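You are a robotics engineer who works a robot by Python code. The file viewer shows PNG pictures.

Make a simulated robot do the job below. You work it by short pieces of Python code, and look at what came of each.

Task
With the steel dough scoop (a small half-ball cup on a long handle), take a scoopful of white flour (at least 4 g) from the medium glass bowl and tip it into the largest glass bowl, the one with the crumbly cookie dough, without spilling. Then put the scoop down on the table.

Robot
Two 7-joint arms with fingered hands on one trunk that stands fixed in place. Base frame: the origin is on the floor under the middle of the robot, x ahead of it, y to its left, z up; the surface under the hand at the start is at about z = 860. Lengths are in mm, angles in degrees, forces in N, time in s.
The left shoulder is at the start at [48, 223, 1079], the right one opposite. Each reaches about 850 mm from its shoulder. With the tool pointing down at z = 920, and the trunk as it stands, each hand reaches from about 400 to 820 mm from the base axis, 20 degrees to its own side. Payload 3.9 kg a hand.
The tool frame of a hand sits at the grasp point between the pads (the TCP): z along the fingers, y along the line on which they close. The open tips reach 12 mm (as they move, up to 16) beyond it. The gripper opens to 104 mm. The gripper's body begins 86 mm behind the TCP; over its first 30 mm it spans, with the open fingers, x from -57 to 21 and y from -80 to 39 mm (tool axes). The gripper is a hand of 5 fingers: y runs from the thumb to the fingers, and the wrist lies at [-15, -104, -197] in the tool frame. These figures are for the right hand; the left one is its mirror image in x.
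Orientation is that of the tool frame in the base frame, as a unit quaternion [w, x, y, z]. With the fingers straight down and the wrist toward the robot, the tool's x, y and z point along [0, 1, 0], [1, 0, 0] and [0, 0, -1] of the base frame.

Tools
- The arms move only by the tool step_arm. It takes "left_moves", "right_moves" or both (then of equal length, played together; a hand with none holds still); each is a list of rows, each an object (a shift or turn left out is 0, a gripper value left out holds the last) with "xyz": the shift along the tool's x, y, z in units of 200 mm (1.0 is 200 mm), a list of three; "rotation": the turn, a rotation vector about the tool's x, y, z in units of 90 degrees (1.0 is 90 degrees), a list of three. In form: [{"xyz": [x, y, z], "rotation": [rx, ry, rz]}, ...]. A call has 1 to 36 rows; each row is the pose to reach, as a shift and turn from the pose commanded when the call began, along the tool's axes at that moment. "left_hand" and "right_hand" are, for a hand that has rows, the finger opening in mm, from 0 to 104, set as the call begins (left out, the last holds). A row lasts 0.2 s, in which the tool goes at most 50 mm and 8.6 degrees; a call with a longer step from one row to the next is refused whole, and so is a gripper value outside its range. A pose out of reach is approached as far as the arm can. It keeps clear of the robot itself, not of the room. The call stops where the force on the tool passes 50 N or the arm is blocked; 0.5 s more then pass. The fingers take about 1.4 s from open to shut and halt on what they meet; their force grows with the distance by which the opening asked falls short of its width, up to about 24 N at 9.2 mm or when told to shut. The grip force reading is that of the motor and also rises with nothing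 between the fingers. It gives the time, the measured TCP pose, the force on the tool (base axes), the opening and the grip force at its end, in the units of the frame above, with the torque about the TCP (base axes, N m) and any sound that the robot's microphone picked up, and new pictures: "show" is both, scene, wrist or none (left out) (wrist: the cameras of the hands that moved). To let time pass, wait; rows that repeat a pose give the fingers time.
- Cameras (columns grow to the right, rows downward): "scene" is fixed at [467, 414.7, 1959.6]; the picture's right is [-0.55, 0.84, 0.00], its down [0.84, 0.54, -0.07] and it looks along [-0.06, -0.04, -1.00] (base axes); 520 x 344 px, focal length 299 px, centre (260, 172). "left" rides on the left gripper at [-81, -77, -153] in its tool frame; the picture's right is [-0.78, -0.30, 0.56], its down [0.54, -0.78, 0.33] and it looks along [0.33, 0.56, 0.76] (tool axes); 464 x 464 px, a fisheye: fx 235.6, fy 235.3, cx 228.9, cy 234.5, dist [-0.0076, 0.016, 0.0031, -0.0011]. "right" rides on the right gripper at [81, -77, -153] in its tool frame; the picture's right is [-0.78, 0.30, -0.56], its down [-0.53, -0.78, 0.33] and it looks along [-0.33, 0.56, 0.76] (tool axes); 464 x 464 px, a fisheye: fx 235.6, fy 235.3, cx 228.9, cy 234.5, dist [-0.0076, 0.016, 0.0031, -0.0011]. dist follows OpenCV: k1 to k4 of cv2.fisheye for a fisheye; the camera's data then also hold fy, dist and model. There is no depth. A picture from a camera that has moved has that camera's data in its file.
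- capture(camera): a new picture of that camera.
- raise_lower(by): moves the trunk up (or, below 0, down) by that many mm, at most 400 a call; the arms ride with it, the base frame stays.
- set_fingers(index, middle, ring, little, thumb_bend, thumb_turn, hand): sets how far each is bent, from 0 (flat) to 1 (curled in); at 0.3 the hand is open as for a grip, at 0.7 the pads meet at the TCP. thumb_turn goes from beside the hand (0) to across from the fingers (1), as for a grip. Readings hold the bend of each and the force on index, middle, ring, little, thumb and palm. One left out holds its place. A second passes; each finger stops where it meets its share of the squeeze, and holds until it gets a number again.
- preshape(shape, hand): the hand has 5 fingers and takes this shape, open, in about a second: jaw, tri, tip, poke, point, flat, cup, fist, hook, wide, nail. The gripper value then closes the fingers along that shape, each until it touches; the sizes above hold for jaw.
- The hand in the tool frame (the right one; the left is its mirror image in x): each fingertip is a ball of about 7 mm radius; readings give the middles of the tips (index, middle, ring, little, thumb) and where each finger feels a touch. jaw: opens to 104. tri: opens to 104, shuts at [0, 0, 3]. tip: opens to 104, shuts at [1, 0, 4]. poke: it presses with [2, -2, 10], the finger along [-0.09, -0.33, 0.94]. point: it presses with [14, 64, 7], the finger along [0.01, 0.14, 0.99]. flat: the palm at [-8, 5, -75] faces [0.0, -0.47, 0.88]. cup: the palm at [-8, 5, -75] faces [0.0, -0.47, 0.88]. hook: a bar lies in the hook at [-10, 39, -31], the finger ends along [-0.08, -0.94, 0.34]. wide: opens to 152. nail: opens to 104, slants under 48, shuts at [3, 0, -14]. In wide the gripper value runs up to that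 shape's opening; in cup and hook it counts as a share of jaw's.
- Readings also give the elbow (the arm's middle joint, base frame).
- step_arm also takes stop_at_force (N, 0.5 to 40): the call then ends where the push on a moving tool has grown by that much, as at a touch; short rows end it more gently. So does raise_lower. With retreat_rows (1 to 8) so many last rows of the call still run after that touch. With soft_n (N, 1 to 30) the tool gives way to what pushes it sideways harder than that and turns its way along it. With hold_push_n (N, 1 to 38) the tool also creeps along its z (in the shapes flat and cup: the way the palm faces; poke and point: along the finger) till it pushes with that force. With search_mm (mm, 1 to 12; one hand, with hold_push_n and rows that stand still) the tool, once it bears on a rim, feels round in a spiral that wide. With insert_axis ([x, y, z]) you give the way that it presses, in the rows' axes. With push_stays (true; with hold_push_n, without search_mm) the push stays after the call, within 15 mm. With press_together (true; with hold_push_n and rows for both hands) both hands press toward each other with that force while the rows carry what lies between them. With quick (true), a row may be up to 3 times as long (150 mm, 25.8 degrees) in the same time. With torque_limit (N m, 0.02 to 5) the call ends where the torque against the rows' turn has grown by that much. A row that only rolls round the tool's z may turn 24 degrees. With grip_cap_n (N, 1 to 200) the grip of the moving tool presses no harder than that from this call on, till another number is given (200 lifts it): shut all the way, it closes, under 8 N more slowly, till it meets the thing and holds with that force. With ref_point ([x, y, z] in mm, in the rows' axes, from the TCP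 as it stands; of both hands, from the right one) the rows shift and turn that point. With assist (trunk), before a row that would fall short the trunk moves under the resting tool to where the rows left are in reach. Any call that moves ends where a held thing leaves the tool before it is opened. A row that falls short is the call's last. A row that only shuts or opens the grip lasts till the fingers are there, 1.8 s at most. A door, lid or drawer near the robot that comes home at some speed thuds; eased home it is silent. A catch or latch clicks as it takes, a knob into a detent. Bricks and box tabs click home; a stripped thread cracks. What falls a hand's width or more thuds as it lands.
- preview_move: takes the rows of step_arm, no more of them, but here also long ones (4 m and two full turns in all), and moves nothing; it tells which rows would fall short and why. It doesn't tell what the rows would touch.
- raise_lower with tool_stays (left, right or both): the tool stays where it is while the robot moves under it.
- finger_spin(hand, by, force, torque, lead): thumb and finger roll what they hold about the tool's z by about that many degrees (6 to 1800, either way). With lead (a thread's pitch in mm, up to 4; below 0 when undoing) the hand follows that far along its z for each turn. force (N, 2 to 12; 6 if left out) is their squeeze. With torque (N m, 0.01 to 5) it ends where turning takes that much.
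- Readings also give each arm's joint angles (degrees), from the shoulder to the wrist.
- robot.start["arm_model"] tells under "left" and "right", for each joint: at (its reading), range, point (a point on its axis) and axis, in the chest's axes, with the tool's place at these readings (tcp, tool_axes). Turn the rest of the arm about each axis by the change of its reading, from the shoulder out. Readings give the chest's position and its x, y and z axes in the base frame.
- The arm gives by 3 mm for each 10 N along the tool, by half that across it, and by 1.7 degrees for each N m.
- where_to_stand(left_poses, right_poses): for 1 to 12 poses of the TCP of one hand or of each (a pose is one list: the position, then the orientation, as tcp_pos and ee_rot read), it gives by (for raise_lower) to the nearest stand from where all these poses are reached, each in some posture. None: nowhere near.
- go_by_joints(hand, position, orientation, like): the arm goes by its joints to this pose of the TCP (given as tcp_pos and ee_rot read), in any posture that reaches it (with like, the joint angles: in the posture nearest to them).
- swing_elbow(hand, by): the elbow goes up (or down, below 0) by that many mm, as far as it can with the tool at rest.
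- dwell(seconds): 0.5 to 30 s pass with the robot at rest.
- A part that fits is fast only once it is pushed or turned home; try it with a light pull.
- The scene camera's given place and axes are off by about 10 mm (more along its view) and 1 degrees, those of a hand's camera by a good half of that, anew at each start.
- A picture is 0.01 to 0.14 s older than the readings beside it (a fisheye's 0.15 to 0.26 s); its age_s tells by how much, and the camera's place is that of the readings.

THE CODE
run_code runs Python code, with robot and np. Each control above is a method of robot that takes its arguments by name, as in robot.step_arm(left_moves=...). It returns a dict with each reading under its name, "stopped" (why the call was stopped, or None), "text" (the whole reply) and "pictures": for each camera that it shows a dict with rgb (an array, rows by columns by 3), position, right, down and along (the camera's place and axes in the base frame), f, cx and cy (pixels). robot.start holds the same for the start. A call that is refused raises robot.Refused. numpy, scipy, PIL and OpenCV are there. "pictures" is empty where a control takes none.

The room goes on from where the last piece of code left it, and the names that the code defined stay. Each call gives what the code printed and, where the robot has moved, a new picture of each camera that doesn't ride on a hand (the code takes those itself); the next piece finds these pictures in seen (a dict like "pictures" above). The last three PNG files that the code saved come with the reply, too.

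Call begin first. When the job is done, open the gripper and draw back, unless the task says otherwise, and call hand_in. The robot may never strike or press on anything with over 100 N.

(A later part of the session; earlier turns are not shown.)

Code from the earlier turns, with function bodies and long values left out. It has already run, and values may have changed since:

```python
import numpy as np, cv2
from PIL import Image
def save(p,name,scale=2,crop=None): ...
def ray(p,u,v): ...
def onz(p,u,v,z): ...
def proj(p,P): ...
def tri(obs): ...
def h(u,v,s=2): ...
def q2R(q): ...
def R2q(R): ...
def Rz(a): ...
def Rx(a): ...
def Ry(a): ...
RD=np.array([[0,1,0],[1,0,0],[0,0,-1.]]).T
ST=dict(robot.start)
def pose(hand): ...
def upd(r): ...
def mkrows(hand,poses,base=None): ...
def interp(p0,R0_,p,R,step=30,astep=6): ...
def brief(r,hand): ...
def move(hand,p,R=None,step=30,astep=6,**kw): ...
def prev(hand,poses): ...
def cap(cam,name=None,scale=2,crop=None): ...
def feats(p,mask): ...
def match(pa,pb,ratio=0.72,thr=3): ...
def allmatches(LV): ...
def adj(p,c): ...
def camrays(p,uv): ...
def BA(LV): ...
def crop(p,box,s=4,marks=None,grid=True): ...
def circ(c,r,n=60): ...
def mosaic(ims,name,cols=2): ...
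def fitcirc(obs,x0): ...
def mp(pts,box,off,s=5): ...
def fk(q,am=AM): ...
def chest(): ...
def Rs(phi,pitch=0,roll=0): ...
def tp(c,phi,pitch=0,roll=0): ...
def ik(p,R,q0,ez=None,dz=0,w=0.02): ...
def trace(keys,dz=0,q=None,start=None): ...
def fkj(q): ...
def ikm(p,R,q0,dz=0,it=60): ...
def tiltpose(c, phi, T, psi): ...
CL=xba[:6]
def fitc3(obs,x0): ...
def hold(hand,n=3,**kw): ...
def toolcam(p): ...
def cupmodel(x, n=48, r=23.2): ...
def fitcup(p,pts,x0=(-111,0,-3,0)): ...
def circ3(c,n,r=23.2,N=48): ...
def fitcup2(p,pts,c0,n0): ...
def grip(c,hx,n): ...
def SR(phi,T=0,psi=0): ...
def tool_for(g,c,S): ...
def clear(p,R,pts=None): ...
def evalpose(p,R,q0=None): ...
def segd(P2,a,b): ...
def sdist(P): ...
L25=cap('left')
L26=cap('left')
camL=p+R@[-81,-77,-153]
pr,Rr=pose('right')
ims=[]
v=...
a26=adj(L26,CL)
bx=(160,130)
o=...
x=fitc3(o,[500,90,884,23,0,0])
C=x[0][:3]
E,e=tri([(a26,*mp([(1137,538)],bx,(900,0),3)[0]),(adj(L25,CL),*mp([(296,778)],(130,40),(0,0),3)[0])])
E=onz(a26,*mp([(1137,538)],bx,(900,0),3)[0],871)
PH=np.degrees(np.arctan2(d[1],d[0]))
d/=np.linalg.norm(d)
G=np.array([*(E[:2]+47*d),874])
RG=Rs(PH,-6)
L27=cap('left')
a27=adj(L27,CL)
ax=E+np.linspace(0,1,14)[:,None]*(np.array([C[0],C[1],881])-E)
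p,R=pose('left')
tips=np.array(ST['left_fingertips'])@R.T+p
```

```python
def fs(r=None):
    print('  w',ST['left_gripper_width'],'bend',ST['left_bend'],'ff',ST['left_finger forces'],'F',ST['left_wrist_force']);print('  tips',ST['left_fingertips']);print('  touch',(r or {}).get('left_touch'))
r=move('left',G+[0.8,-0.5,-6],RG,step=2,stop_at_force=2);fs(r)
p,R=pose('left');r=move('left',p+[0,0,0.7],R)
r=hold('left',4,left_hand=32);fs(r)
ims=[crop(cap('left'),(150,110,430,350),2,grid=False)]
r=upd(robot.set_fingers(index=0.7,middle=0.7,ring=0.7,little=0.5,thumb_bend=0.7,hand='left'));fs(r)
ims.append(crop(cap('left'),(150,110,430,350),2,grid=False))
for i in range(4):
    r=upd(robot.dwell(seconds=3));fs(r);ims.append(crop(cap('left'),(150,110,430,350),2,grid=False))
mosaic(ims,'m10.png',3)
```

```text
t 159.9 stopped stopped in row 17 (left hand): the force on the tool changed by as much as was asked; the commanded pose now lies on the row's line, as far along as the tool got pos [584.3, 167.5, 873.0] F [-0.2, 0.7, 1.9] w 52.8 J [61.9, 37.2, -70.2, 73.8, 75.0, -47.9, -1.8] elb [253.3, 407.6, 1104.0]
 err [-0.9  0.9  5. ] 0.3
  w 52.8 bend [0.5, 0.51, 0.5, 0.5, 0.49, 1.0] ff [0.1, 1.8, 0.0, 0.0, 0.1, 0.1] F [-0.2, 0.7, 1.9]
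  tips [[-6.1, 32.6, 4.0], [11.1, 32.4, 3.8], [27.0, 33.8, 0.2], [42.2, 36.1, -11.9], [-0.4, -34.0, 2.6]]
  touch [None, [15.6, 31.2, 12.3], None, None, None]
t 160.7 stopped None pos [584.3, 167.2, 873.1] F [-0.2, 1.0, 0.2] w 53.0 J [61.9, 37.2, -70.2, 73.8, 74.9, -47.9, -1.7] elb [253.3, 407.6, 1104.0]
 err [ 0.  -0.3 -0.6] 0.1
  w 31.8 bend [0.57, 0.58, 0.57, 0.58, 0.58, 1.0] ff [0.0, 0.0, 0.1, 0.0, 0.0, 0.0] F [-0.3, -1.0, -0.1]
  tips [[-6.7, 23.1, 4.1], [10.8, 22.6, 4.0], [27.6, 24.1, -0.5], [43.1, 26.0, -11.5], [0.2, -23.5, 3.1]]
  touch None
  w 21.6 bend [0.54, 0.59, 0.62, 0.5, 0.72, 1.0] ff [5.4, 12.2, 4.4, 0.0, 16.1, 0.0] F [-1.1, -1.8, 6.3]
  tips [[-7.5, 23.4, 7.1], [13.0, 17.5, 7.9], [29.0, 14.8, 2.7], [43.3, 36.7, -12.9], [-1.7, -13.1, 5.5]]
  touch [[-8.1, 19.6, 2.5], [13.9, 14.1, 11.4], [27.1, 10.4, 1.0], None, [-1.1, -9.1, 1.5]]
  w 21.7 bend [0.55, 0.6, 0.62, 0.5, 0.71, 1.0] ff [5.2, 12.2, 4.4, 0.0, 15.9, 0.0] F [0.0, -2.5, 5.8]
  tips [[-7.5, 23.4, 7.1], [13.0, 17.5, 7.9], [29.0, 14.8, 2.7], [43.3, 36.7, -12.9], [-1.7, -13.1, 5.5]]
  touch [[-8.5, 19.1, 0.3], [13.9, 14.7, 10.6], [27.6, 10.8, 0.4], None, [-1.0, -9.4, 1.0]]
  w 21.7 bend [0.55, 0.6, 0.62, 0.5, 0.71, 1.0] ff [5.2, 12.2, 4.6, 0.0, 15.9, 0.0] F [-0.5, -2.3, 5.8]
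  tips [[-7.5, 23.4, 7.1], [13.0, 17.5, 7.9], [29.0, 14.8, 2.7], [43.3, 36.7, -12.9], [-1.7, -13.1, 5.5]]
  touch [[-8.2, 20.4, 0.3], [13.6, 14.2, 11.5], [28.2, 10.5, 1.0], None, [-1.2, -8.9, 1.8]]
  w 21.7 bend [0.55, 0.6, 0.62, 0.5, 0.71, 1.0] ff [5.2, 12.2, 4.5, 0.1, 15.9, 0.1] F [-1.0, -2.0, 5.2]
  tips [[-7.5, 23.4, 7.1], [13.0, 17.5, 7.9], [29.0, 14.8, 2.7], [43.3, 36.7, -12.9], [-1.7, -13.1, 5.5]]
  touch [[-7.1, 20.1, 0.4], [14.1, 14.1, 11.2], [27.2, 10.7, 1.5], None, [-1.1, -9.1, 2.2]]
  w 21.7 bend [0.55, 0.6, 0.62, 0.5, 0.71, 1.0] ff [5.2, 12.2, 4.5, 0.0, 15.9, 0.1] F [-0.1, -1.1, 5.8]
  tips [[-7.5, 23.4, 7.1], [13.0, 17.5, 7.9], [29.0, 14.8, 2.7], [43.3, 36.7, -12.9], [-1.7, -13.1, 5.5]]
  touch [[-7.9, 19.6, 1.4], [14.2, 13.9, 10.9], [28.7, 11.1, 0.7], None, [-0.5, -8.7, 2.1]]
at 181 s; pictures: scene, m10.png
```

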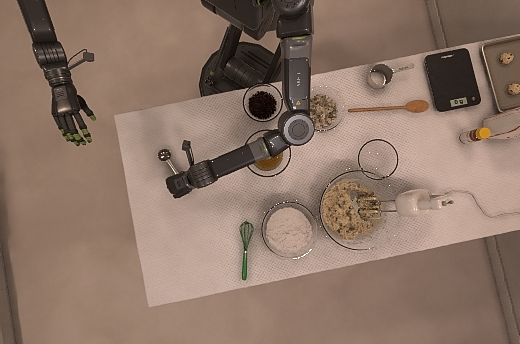

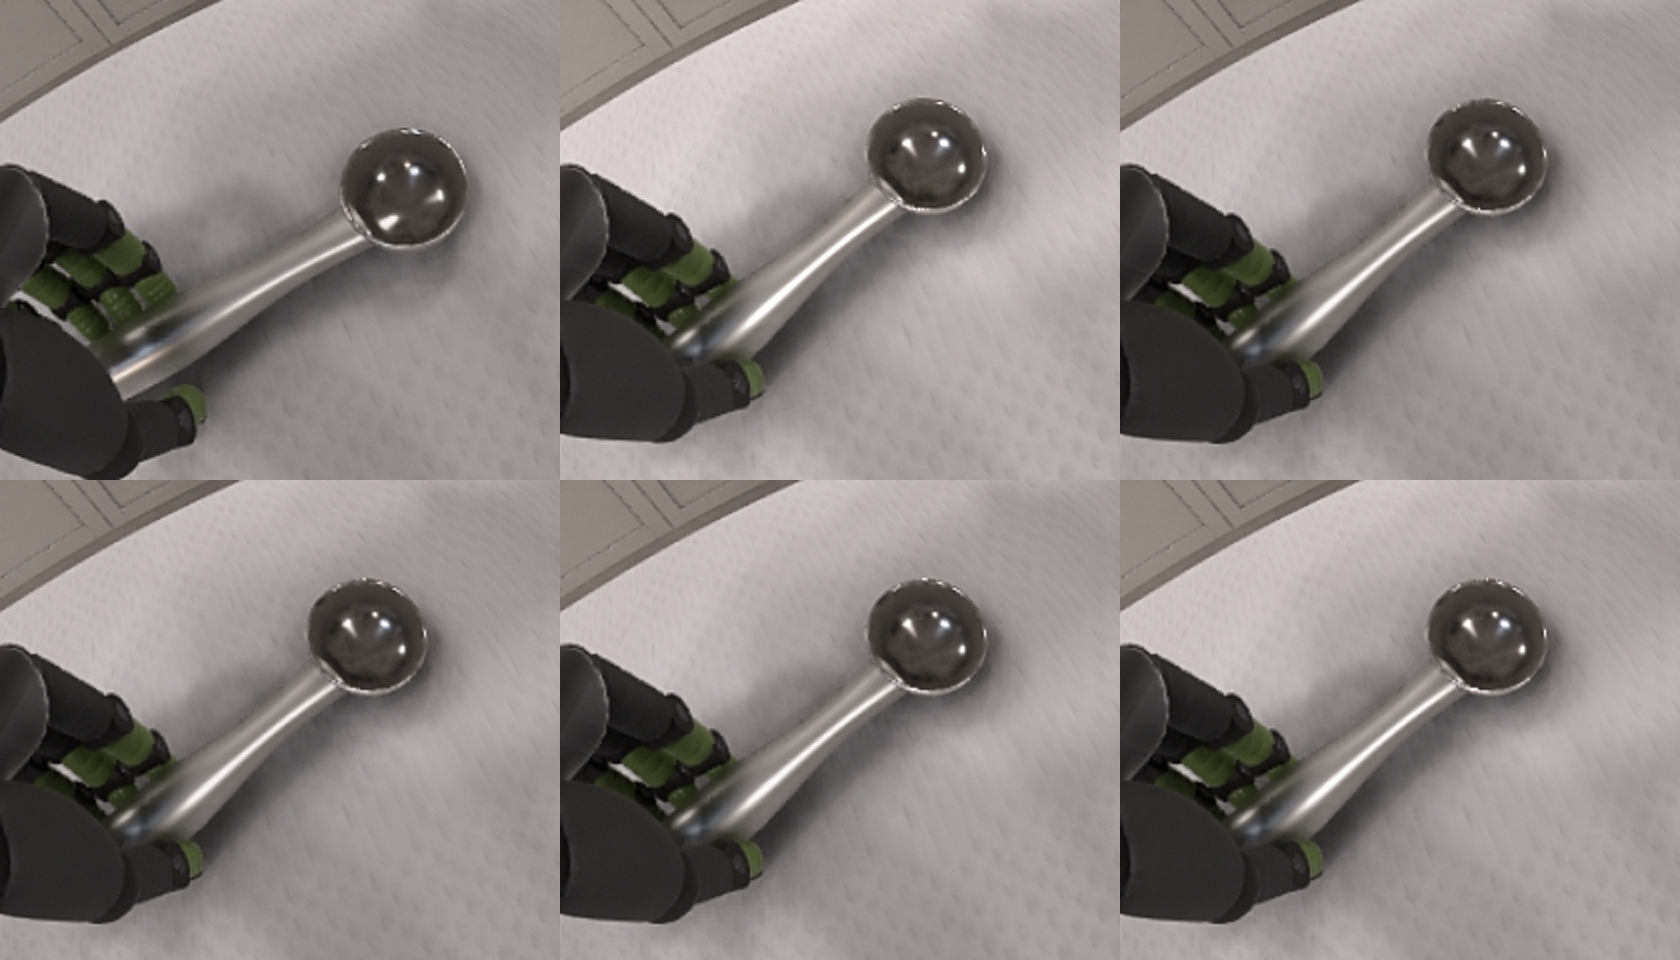

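```python
p,R=pose('left');r=move('left',p+[0,0,8],R,step=2);fs(r)
ims=[crop(cap('left'),(150,110,430,350),2,grid=False)]
for i in range(5):
    r=upd(robot.dwell(seconds=4));fs(r);ims.append(crop(cap('left'),(150,110,430,350),2,grid=False))
mosaic(ims,'m11.png',3)
```

```text
t 184.2 stopped None pos [586.0, 167.3, 881.1] F [0.5, 0.2, 0.1] w 16.4 J [62.7, 37.3, -69.9, 74.0, 75.2, -49.0, -1.5] elb [257.0, 404.5, 1104.7]
 err [ 0.7  3.6 -4.2] 0.6
  w 16.4 bend [0.59, 0.67, 0.68, 0.5, 0.67, 1.0] ff [3.7, 1.6, 2.1, 0.0, 7.7, 0.0] F [0.5, 0.2, 0.1]
  tips [[-7.9, 16.9, 7.7], [12.5, 7.5, 6.2], [28.1, 8.5, 2.1], [43.3, 36.7, -12.9], [8.2, -9.1, 2.2]]
  touch [[-9.3, 17.9, -11.1], [12.6, 16.8, -10.3], [30.4, 16.3, -14.0], None, [6.8, -7.9, -8.0]]
  w 14.4 bend [0.57, 0.68, 0.71, 0.5, 0.72, 1.0] ff [7.8, 3.4, 0.9, 0.0, 12.3, 0.0] F [-0.3, -1.0, -0.6]
  tips [[-8.1, 19.0, 7.0], [12.6, 5.1, 6.7], [29.5, 2.7, 1.1], [43.3, 36.7, -12.9], [0.6, -8.6, 4.2]]
  touch [[-8.3, 18.7, -13.3], [10.8, 14.2, -10.6], [29.1, 11.3, -15.2], None, [0.3, -9.0, -10.2]]
  w 14.4 bend [0.57, 0.68, 0.71, 0.5, 0.72, 1.0] ff [7.8, 3.4, 0.9, 0.0, 12.3, 0.0] F [-0.4, -0.4, -0.4]
  tips [[-8.1, 19.0, 7.0], [12.6, 5.1, 6.7], [29.5, 2.7, 1.1], [43.3, 36.7, -12.9], [0.6, -8.6, 4.2]]
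  touch [[-9.8, 18.8, -13.5], [11.3, 14.4, -11.3], [29.9, 11.6, -14.9], None, [-0.1, -8.7, -9.8]]
  w 14.4 bend [0.57, 0.68, 0.71, 0.5, 0.72, 1.0] ff [7.8, 3.5, 0.8, 0.0, 12.3, 0.0] F [0.1, 0.0, 0.2]
  tips [[-8.1, 19.0, 7.0], [12.6, 5.1, 6.7], [29.5, 2.7, 1.1], [43.3, 36.7, -12.9], [0.6, -8.6, 4.2]]
  touch [[-9.8, 19.6, -13.4], [10.8, 13.6, -11.2], [29.4, 11.4, -15.0], None, [-0.5, -8.8, -9.4]]
  w 14.4 bend [0.57, 0.68, 0.71, 0.5, 0.72, 1.0] ff [7.9, 3.3, 0.9, 0.0, 12.2, 0.0] F [0.8, -0.8, -0.3]
  tips [[-8.1, 19.0, 7.0], [12.6, 5.1, 6.7], [29.5, 2.7, 1.1], [43.3, 36.7, -12.9], [0.6, -8.6, 4.2]]
  touch [[-8.6, 18.4, -13.2], [10.3, 13.7, -11.6], [28.5, 11.1, -15.3], None, [-0.2, -8.5, -10.9]]
  w 14.4 bend [0.57, 0.68, 0.71, 0.5, 0.72, 1.0] ff [7.9, 3.4, 0.8, 0.0, 12.4, 0.0] F [-0.8, 1.0, 0.0]
  tips [[-8.1, 19.0, 7.0], [12.6, 5.1, 6.7], [29.5, 2.7, 1.1], [43.3, 36.7, -12.9], [0.6, -8.6, 4.2]]
  touch [[-8.8, 19.5, -12.9], [10.8, 13.6, -11.3], [28.7, 11.7, -14.7], None, [-0.2, -8.7, -9.2]]
at 209 s; pictures: scene, m11.png
```

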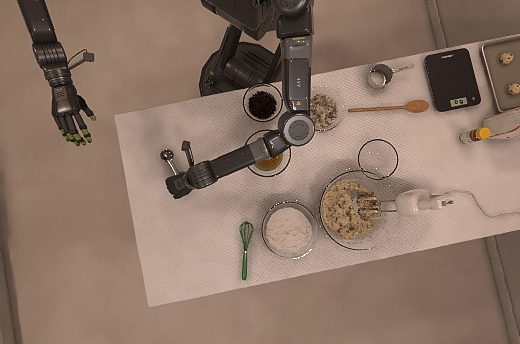

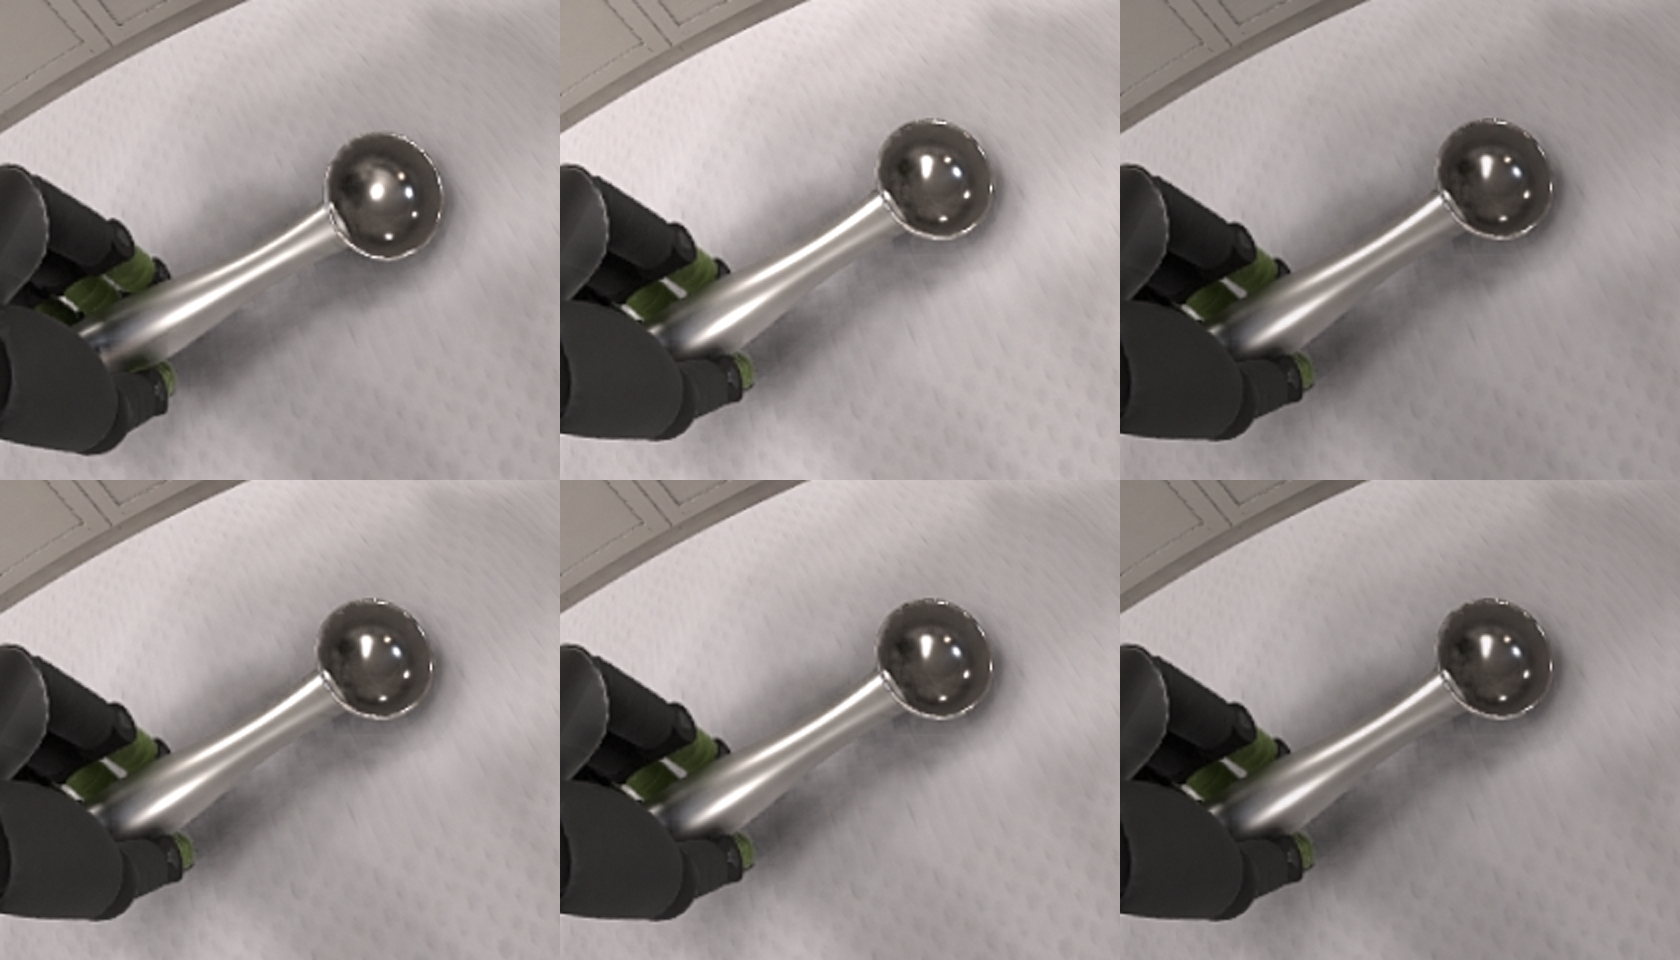

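```python
ims=[]
def sf(i,m,rg,l,t,**k):
    r=upd(robot.set_fingers(index=i,middle=m,ring=rg,little=l,thumb_bend=t,hand='left',**k));print((i,m,rg,l,t),r['stopped']);fs(r)
    c=cap('left');ims.append(crop(c,(130,90,430,350),1.8,grid=False));return c
sf(0.72,0.72,0.72,0.7,0.7)
sf(0.75,0.75,0.76,0.75,0.7)
sf(0.78,0.78,0.8,0.8,0.7)
mosaic(ims,'m12.png',3)
```

```text
(0.72, 0.72, 0.72, 0.7, 0.7) None
  w 13.7 bend [0.63, 0.72, 0.72, 0.7, 0.69, 1.0] ff [1.8, 3.2, 0.1, 0.0, 4.8, 0.0] F [0.2, -0.5, -0.2]
  tips [[-5.9, 14.4, 6.0], [10.8, 3.3, -0.2], [25.7, 1.8, -2.4], [41.6, 10.2, -12.2], [1.0, -15.0, 5.2]]
  touch [[-8.0, 15.7, -11.3], [9.1, 3.4, -5.8], None, None, [0.4, -12.6, -13.0]]
(0.75, 0.75, 0.76, 0.75, 0.7) None
  w 0.0 bend [0.73, 0.75, 0.76, 0.74, 0.64, 1.0] ff [0.5, 0.0, 0.0, 0.0, 0.3, 0.0] F [0.1, 0.4, 0.0]
  tips [[-5.9, -0.7, -0.4], [9.9, -3.1, -6.1], [24.5, -5.8, -11.6], [37.8, 1.5, -18.0], [0.2, -12.1, 2.1]]
  touch [[-8.1, 7.5, -20.6], None, None, None, [-0.4, -16.1, -24.0]]
(0.78, 0.78, 0.8, 0.8, 0.7) None
  w 0.0 bend [0.73, 0.77, 0.8, 0.82, 0.7, 1.0] ff [0.1, 0.0, 0.0, 0.2, 0.2, 0.0] F [0.1, -0.2, -0.6]
  tips [[-4.9, 0.1, -1.6], [10.0, -6.6, -10.9], [25.2, -12.0, -20.0], [33.0, -13.0, -28.5], [0.0, -7.9, 3.5]]
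  touch None
at 217 s; pictures: scene, m12.png
```

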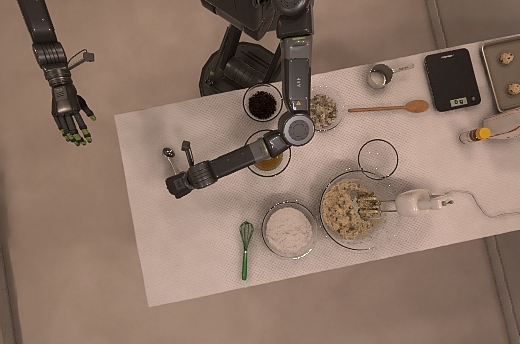

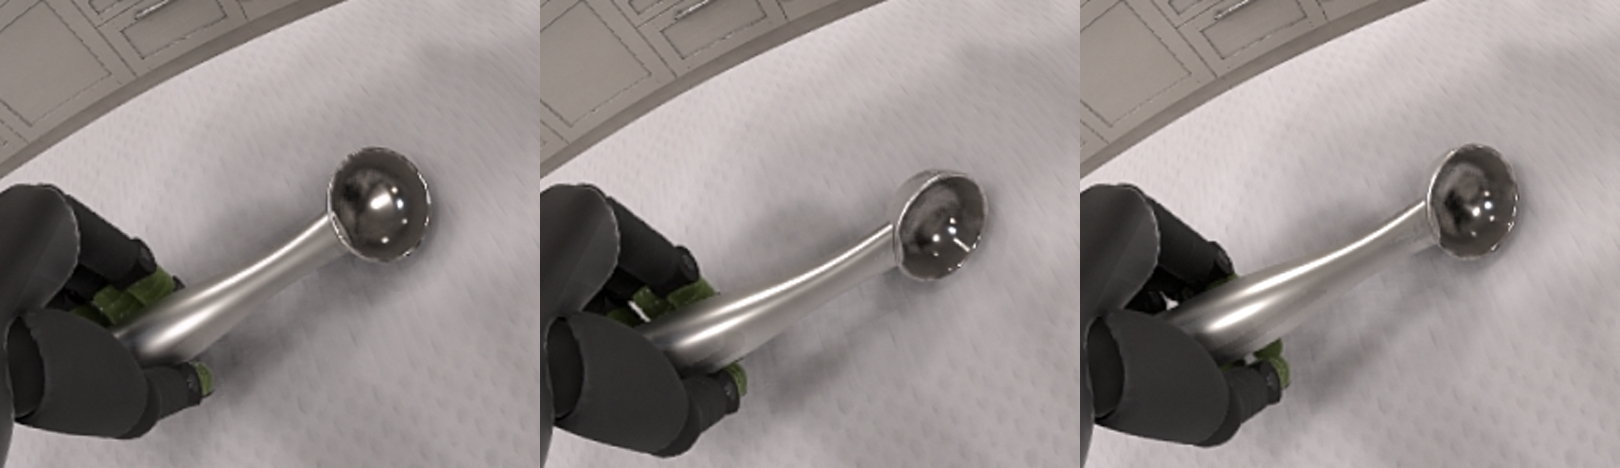

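```python
ims=[]
sf(0.78,0.80,0.82,0.83,0.58)
sf(0.82,0.83,0.84,0.85,0.52)
sf(0.86,0.86,0.87,0.87,0.48)
mosaic(ims,'m13.png',3)
```

```text
(0.78, 0.8, 0.82, 0.83, 0.58) None
  w 5.7 bend [0.78, 0.8, 0.82, 0.83, 0.58, 1.0] ff [0.1, 0.0, 0.0, 0.4, 0.0, 0.0] F [-0.4, 0.3, -0.8]
  tips [[-5.2, -8.5, -8.4], [9.2, -9.9, -16.6], [23.4, -14.5, -23.7], [33.5, -12.3, -35.3], [1.3, -24.2, 3.2]]
  touch [None, None, None, [31.2, -8.7, -39.9], None]
(0.82, 0.83, 0.84, 0.85, 0.52) None
  w 14.1 bend [0.83, 0.83, 0.84, 0.85, 0.45, 1.0] ff [0.7, 0.0, 0.0, 0.0, 0.1, 0.0] F [0.3, 0.2, 0.0]
  tips [[-3.5, -15.1, -20.6], [9.0, -11.9, -23.0], [24.6, -15.3, -29.0], [33.0, -14.0, -37.7], [1.2, -30.7, 3.7]]
  touch [[-7.5, -7.4, -25.3], None, None, None, None]
(0.86, 0.86, 0.87, 0.87, 0.48) None
  w 22.3 bend [0.86, 0.86, 0.87, 0.87, 0.41, 1.0] ff [0.8, 0.1, 0.1, 0.1, 0.0, 0.0] F [0.5, 1.0, -0.3]
  tips [[-4.0, -17.0, -28.5], [9.2, -14.2, -30.3], [24.2, -16.5, -37.2], [33.7, -14.4, -42.6], [2.8, -35.0, 3.3]]
  touch [[-2.9, -14.0, -32.0], None, None, None, None]
at 226 s; pictures: scene, m13.png
```

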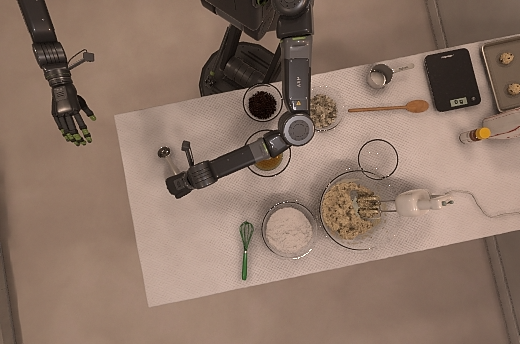

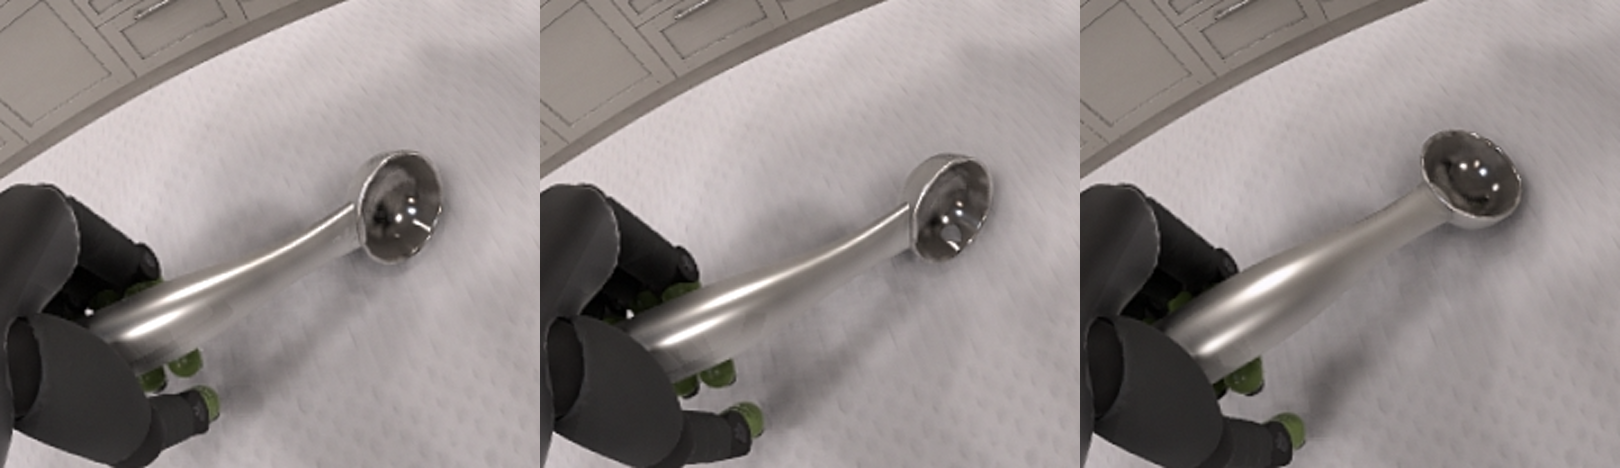

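```python
ims=[]
sf(0.89,0.89,0.89,0.89,0.48)
sf(0.92,0.92,0.92,0.92,0.48)
sf(0.95,0.95,0.95,0.95,0.48)
mosaic(ims,'m14.png',3)
```

```text
(0.89, 0.89, 0.89, 0.89, 0.48) None
  w 29.3 bend [0.9, 0.89, 0.89, 0.89, 0.42, 1.0] ff [0.7, 0.1, 0.1, 0.0, 0.0, 0.0] F [-0.7, 0.0, -1.8]
  tips [[-3.6, -18.4, -38.5], [8.2, -13.6, -37.0], [23.8, -16.2, -41.6], [34.6, -15.0, -46.7], [3.4, -36.1, 1.6]]
  touch [[-3.1, -14.9, -40.6], None, None, None, None]
(0.92, 0.92, 0.92, 0.92, 0.48) None
  w 36.3 bend [0.93, 0.92, 0.92, 0.92, 0.42, 1.0] ff [0.7, 0.1, 0.0, 0.1, 0.0, 0.1] F [-0.2, 0.4, -0.2]
  tips [[-4.0, -18.0, -44.7], [8.7, -12.9, -42.4], [23.2, -16.1, -46.9], [33.2, -14.8, -53.1], [3.3, -35.8, 3.1]]
  touch [[-4.4, -13.1, -46.8], None, None, None, None]
(0.95, 0.95, 0.95, 0.95, 0.48) None
  w 46.3 bend [0.98, 0.95, 0.95, 0.95, 0.42, 1.0] ff [4.7, 0.0, 0.0, 0.0, 0.0, 0.0] F [1.4, 0.5, -1.0]
  tips [[-5.3, -13.5, -53.9], [8.9, -11.7, -49.0], [24.2, -14.8, -54.3], [33.0, -14.2, -59.0], [3.3, -35.8, 3.1]]
  touch [[-6.5, -9.0, -55.1], None, None, None, None]
at 235 s; pictures: scene, m14.png
```

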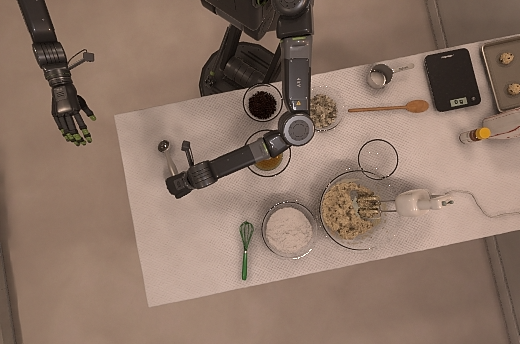

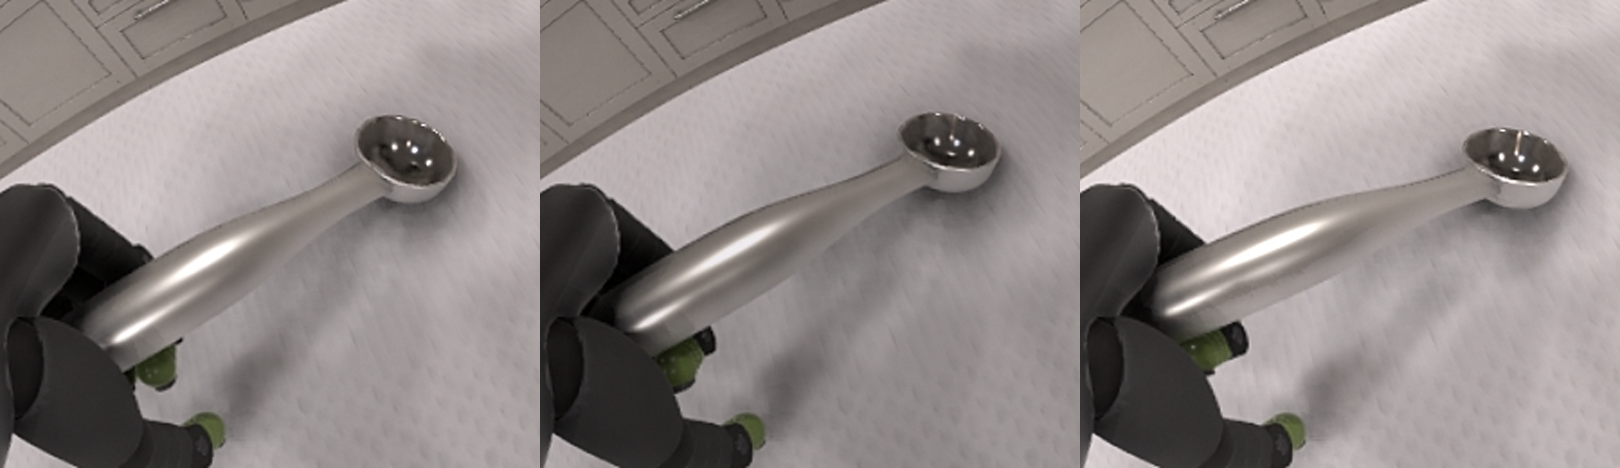

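```python
L28=cap('left');R8=cap('right')
mosaic([crop(L28,(140,120,420,330),4)],'m15.png',1)
Image.fromarray(crop(R8,(0,130,150,300),5)).save('r8.png')
print(pose('left'))
```

```text
(array([586.1, 167. , 881.1]), array([[ 0.561,  0.826, -0.055],
       [ 0.821, -0.564, -0.088],
       [-0.104,  0.004, -0.995]]))
at 238 s; pictures: m15.png, r8.png
```

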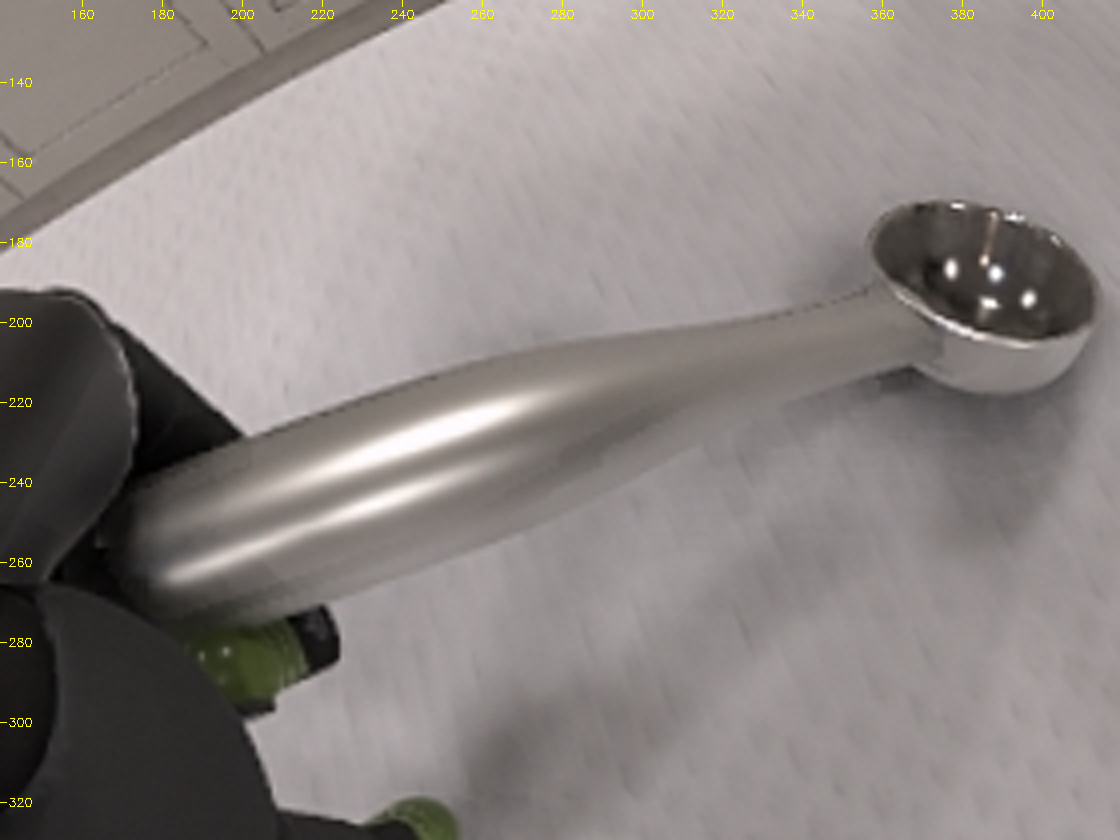

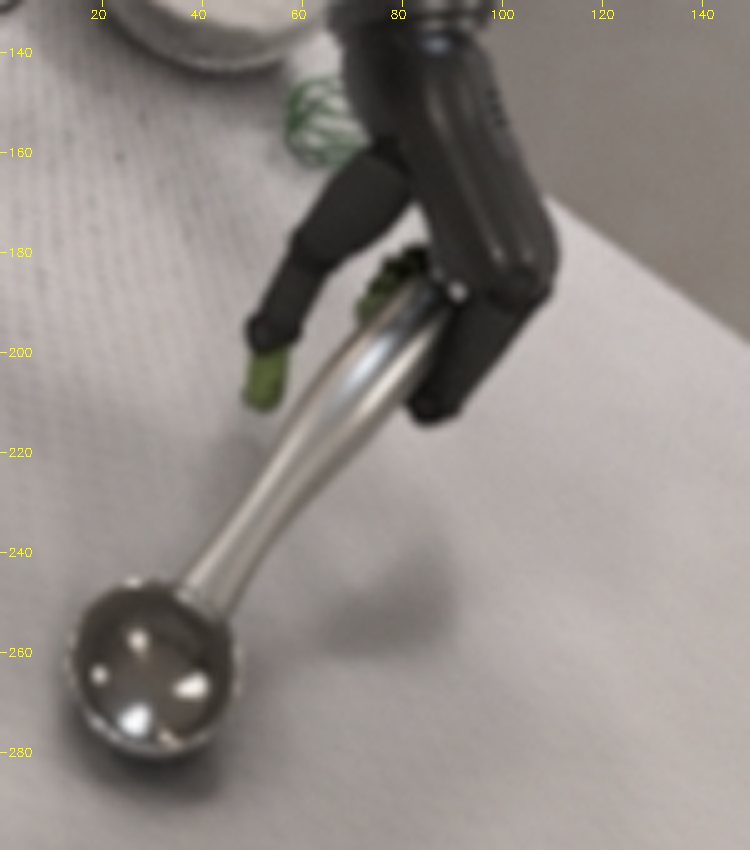

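```python
pts=mp([(955,201),(1015,213),(1070,245),(1099,290),(1085,327),(1020,345),(950,327),(890,283),(870,240),(900,210)],(140,120),(0,0),4)
c,n,e=fitcup2(L28,pts,[-140,15,5],[-0.4,0.4,-0.8]);p,R=pose('left');CW=p+R@c;print(c,n,e,CW,R@n)
q=toolcam(L28);dd=ray(q,*mp([(190,545)],(140,120),(0,0),4)[0])
for t in np.arange(120,170,5): X=q['position']+t*dd;print(t,X,np.linalg.norm(X-c),(X-c)@n)
r=upd(robot.set_fingers(thumb_bend=0.3,thumb_turn=0,hand='right'))
r=upd(robot.set_fingers(index=0.66,middle=0.66,ring=0.66,little=0.66,hand='right'));print(r['right_fingertips'])
u=(CW-p)[:2];u/=np.linalg.norm(u);print(u,np.degrees(np.arctan2(u[1],u[0])))
```

```text
[-139.558    7.026   15.277] [-0.439  0.213 -0.873] 0.25 [512.704  47.118 880.412] [-0.023 -0.403  0.915]
120 [-16.125  -4.519 -68.03 ] 149.36211964568187 16.118898758955716
125 [-13.562  -1.896 -64.631] 149.4653304240275 12.58483972518507
130 [-10.999   0.728 -61.233] 149.73552421678855 9.050780691414424
135 [ -8.437   3.351 -57.834] 150.17179970350358 5.516721657643778
140 [ -5.874   5.975 -54.436] 150.77271517055712 1.982662623873125
145 [ -3.311   8.598 -51.037] 151.5363119968764 -1.551396409897528
150 [ -0.748  11.221 -47.639] 152.4601458326976 -5.085455443668181
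155 [  1.814  13.845 -44.24 ] 153.5413243431232 -8.61951447743882
160 [  4.377  16.468 -40.842] 154.77655020949686 -12.153573511209487
165 [  6.94   19.092 -37.443] 156.16216798080652 -15.687632544980126
[[5.8, 14.5, 5.2], [-10.9, 16.5, 3.4], [-27.7, 13.8, 0.7], [-47.2, 27.8, -8.8], [92.7, -45.1, -43.3]]
[-0.522 -0.853] -121.47653549801962
at 244 s; pictures: scene
```

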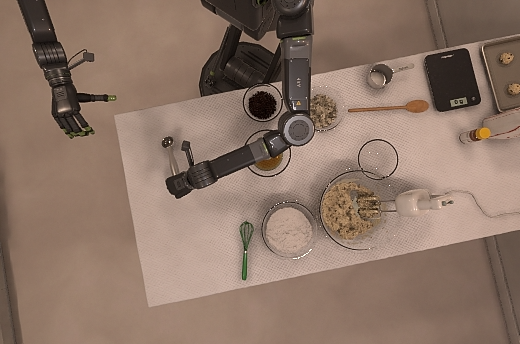

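```python
Rr=Rz(57)@RD@Rx(-25)
u3=np.array([*u,0]);wall=Rr@[-2.5,24,0]
PR=np.array([CW[0],CW[1],0])+u3*(24+22)-[wall[0],wall[1],0];PR[2]=871;print(PR)
prev('right',[(PR+[0,0,70]+u3*50,Rr),(PR+u3*10,Rr),(PR-u3*22,Rr)])
```

```text
[474.742  -8.994 871.   ]
every row is in reach
right fingertips at the last pose, as now bent (base frame): [[488.0, 24.0, 872.0], [502.0, 15.0, 872.0], [516.0, 5.0, 875.0], [537.0, 3.0, 891.0], [369.0, 14.0, 901.0]]
at 244 s; pictures: scene
```

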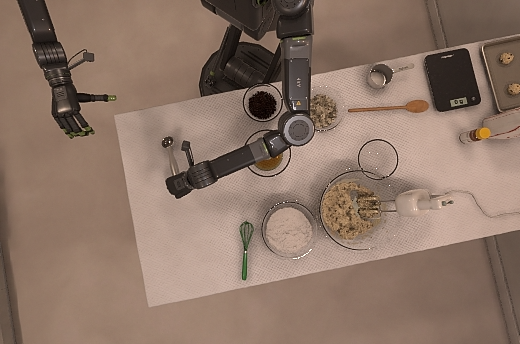

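```python
move('right',PR+[0,0,70]+u3*50,Rr,step=25)
move('right',PR+u3*10+[0,0,8],Rr,step=12)
L29=cap('left','l29.png');R9=cap('right','r9.png');fs()
```

```text
t 246.5 stopped None pos [448.1, -50.9, 942.6] F [0.1, -0.3, -0.2] w 123.5 J [70.8, 51.4, -94.3, 113.7, -135.7, 16.9, -151.5] elb [219.9, -466.7, 1153.8]
 err [-0.5  0.7  1.6] 0.4
t 248.7 stopped None pos [472.8, -18.7, 877.7] F [0.3, 0.0, 0.3] w 123.9 J [63.1, 41.7, -93.0, 101.0, -140.8, 13.2, -151.8] elb [239.2, -425.5, 1107.1]
 err [ 3.3 -1.2 -1.3] 0.1
  w 42.6 bend [0.95, 0.95, 0.95, 0.95, 0.42, 1.0] ff [0.6, 0.0, 0.1, 0.0, 0.1, 0.0] F [0.8, 0.7, 0.1]
  tips [[-6.5, -14.5, -48.6], [8.9, -11.7, -49.0], [24.2, -14.8, -54.3], [33.0, -14.2, -59.0], [3.3, -35.8, 3.1]]
  touch None
at 249 s; pictures: scene, l29.png, r9.png
```

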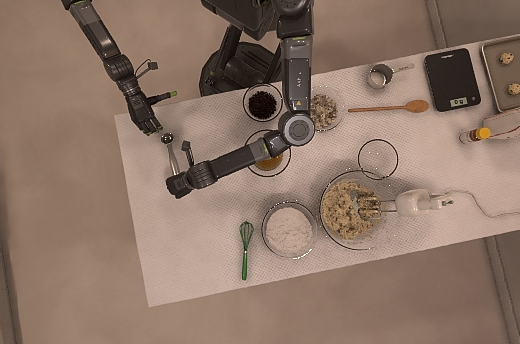

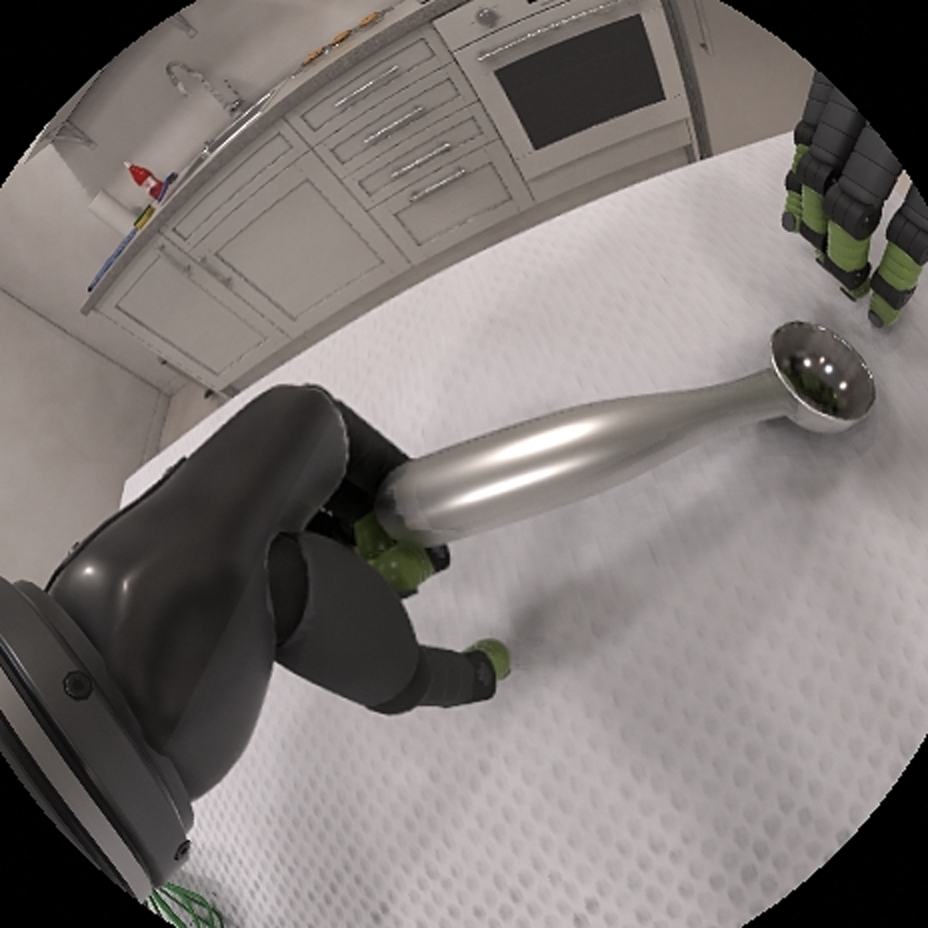

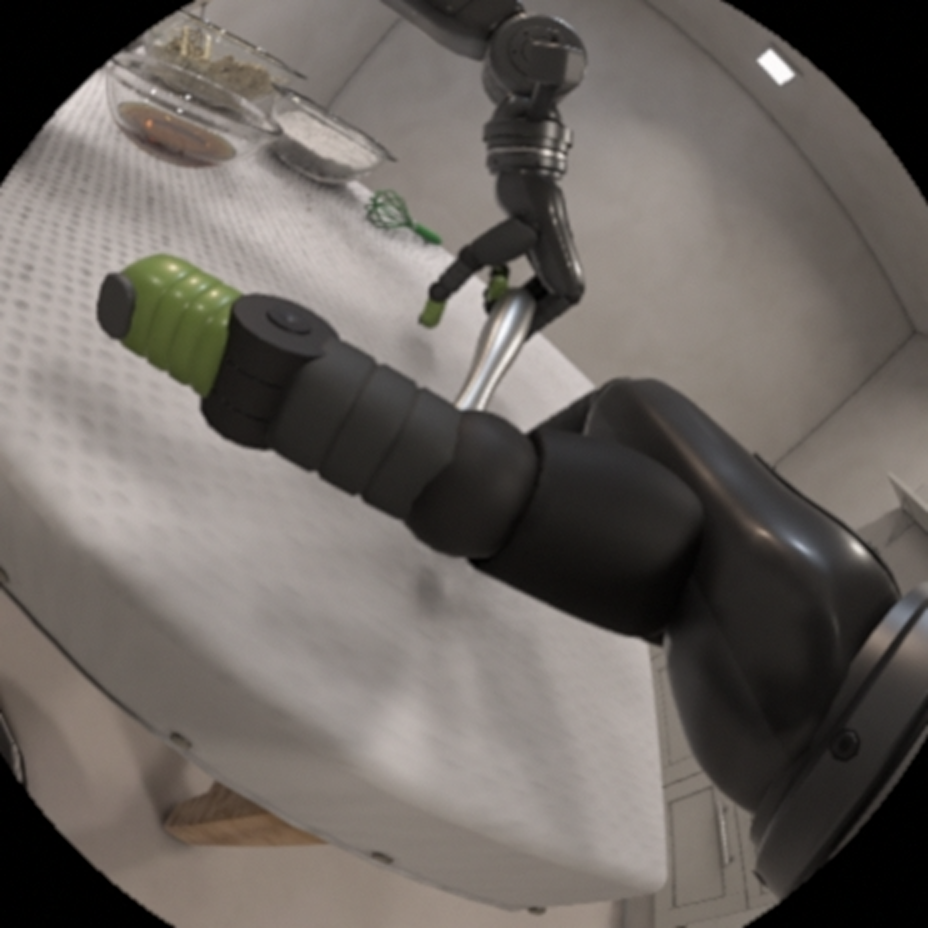

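```python
pts=[h(*a) for a in [(800,321),(835,333),(863,358),(875,388),(866,412),(842,420),(808,408),(782,380),(771,350),(779,329)]]
c,n,e=fitcup2(L29,pts,[-150,0,15],[-0.4,0.4,-0.8]);p,R=pose('left');CW=p+R@c;print(c,n,e,CW,R@n)
CW=onz(adj(L29,CL),*h(823,370),882);print(CW)
EW=p+R@[-12,3,-52];u=(CW-EW)[:2];print(np.linalg.norm(CW-EW));u/=np.linalg.norm(u);u3=np.array([*u,0]);print(u,np.degrees(np.arctan2(u[1],u[0])))
PR=np.array([CW[0],CW[1],0])+u3*(24+3)-[wall[0],wall[1],0];PR[2]=871.5;print(PR,pose('right')[0])
move('right',PR,Rr,step=5,stop_at_force=3)
L30=cap('left','l30.png');print(ST['right_finger forces']);fs()
```

```text
[-158.36    -3.153   16.301] [-0.397 -0.086 -0.914] 0.27 [493.687  37.934 881.304] [-0.244 -0.197  0.95 ]
[494.05   39.829 882.   ]
159.76162283643228
[-0.6 -0.8] -126.8896855429393
[463.899   1.354 871.5  ] [472.8 -18.7 877.7]
t 250.4 stopped None pos [461.1, 1.2, 870.0] F [-0.7, 0.7, 0.8] w 123.9 J [58.3, 39.3, -88.5, 101.8, -145.5, 17.0, -150.3] elb [238.8, -417.3, 1086.2]
 err [-2.8 -0.2 -1.5] 0.1
[0.1, 0.0, 0.0, 0.1, 0.0, 0.0]
  w 44.0 bend [0.94, 0.95, 0.95, 0.95, 0.42, 1.0] ff [0.7, 0.1, 0.0, 0.0, 0.1, 0.0] F [0.5, 0.3, -0.3]
  tips [[-4.3, -8.6, -48.6], [8.9, -11.7, -49.0], [24.2, -14.8, -54.3], [33.0, -14.2, -59.0], [3.3, -35.8, 3.1]]
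  touch None
at 251 s; pictures: scene, l30.png
```

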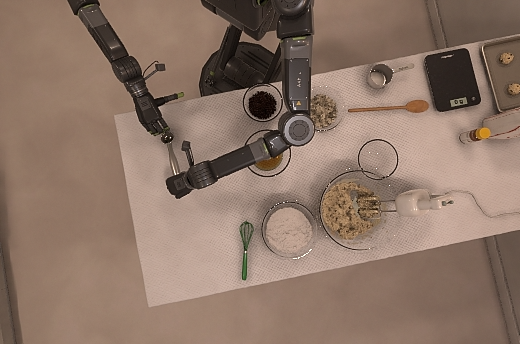

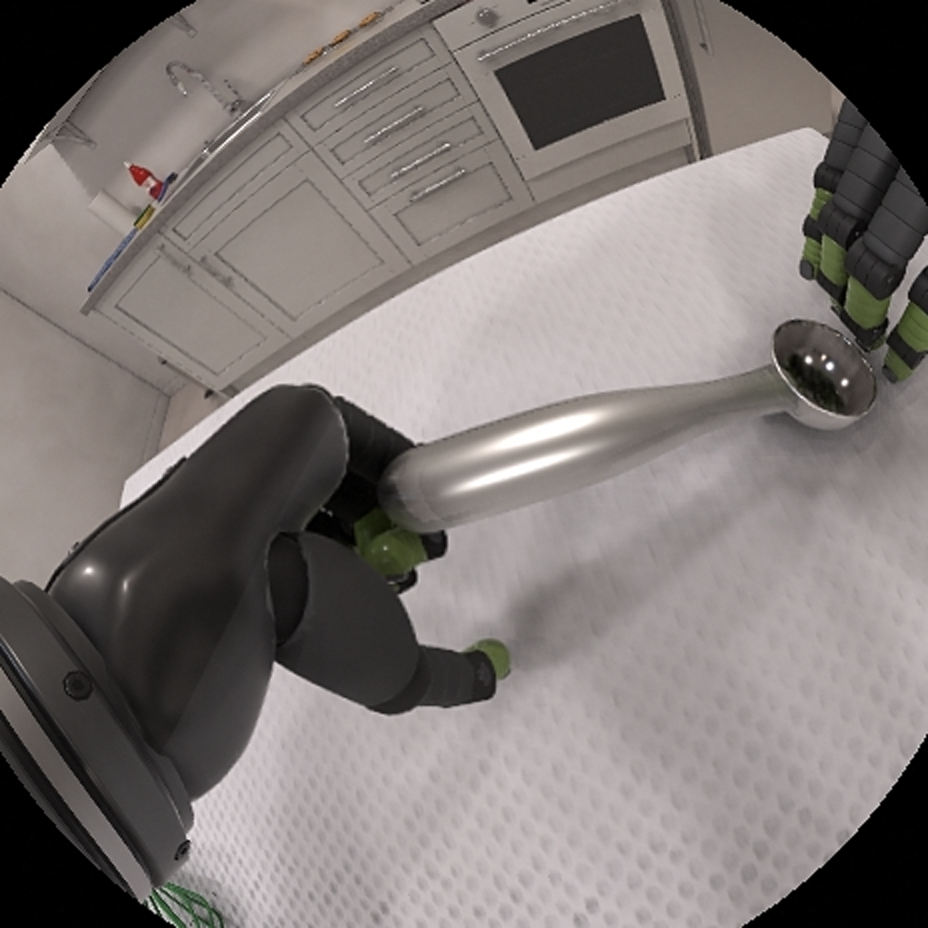

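```python
ims=[]
def snap(): 
    c=cap('left');ims.append(crop(c,(130,100,464,380),1.6,grid=False));return c
p,R=pose('left')
r=move('left',p+u3*9,R,step=1.5,stop_at_force=2);fs(r);print(ST['right_finger forces']);snap()
r=upd(robot.set_fingers(index=0.91,middle=0.9,ring=0.9,little=0.9,thumb_bend=0.0,hand='left'));fs(r);snap()
p,R=pose('left')
r=move('left',p+u3*8-[0,0,3],R,step=1.5,stop_at_force=2.5);fs(r);print(ST['right_finger forces']);snap()
mosaic(ims,'m16.png',3)
```

```text
t 253.1 stopped None pos [580.3, 158.6, 882.3] F [-0.4, 0.1, 0.0] w 41.3 J [62.6, 37.5, -70.6, 76.1, 73.7, -48.9, 1.1] elb [256.3, 407.2, 1106.8]
 err [-0.4 -1.9  1.2] 0.2
  w 41.3 bend [0.94, 0.95, 0.95, 0.95, 0.42, 1.0] ff [0.6, 0.1, 0.0, 0.0, 0.1, 0.0] F [-0.4, 0.1, 0.0]
  tips [[-4.1, -12.2, -47.9], [8.9, -11.7, -49.0], [24.2, -14.8, -54.3], [33.0, -14.2, -59.0], [3.3, -35.8, 3.1]]
  touch [[-6.6, -4.6, -44.5], None, None, None, None]
[0.0, 0.8, 0.0, 0.1, 0.1, 0.0]
  w 60.7 bend [0.92, 0.9, 0.9, 0.9, 0.0, 1.0] ff [0.6, 0.0, 0.1, 0.0, 0.0, 0.0] F [-0.6, 0.6, -0.2]
  tips [[-4.5, -11.0, -44.2], [9.0, -14.9, -38.7], [24.7, -17.0, -42.6], [33.3, -15.9, -50.3], [9.1, -77.2, -7.4]]
  touch None
t 257.3 stopped None pos [576.2, 152.4, 879.4] F [0.4, -0.7, -0.3] w 60.9 J [62.2, 37.4, -70.8, 77.2, 72.4, -48.6, 2.7] elb [254.1, 404.5, 1100.0]
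 err [0.6 0.3 0.1] 0.0
  w 60.9 bend [0.94, 0.9, 0.9, 0.9, 0.0, 1.0] ff [0.6, 0.0, 0.0, 0.0, 0.0, 0.0] F [0.4, -0.7, -0.3]
  tips [[-4.0, -12.8, -46.3], [9.0, -14.9, -38.7], [24.7, -17.0, -42.6], [33.3, -15.9, -50.3], [9.1, -77.2, -7.4]]
  touch [[-10.2, 2.7, -40.0], None, None, None, None]
[0.0, 0.0, 0.0, 0.0, 0.0, 0.0]
at 258 s; pictures: scene, m16.png
```

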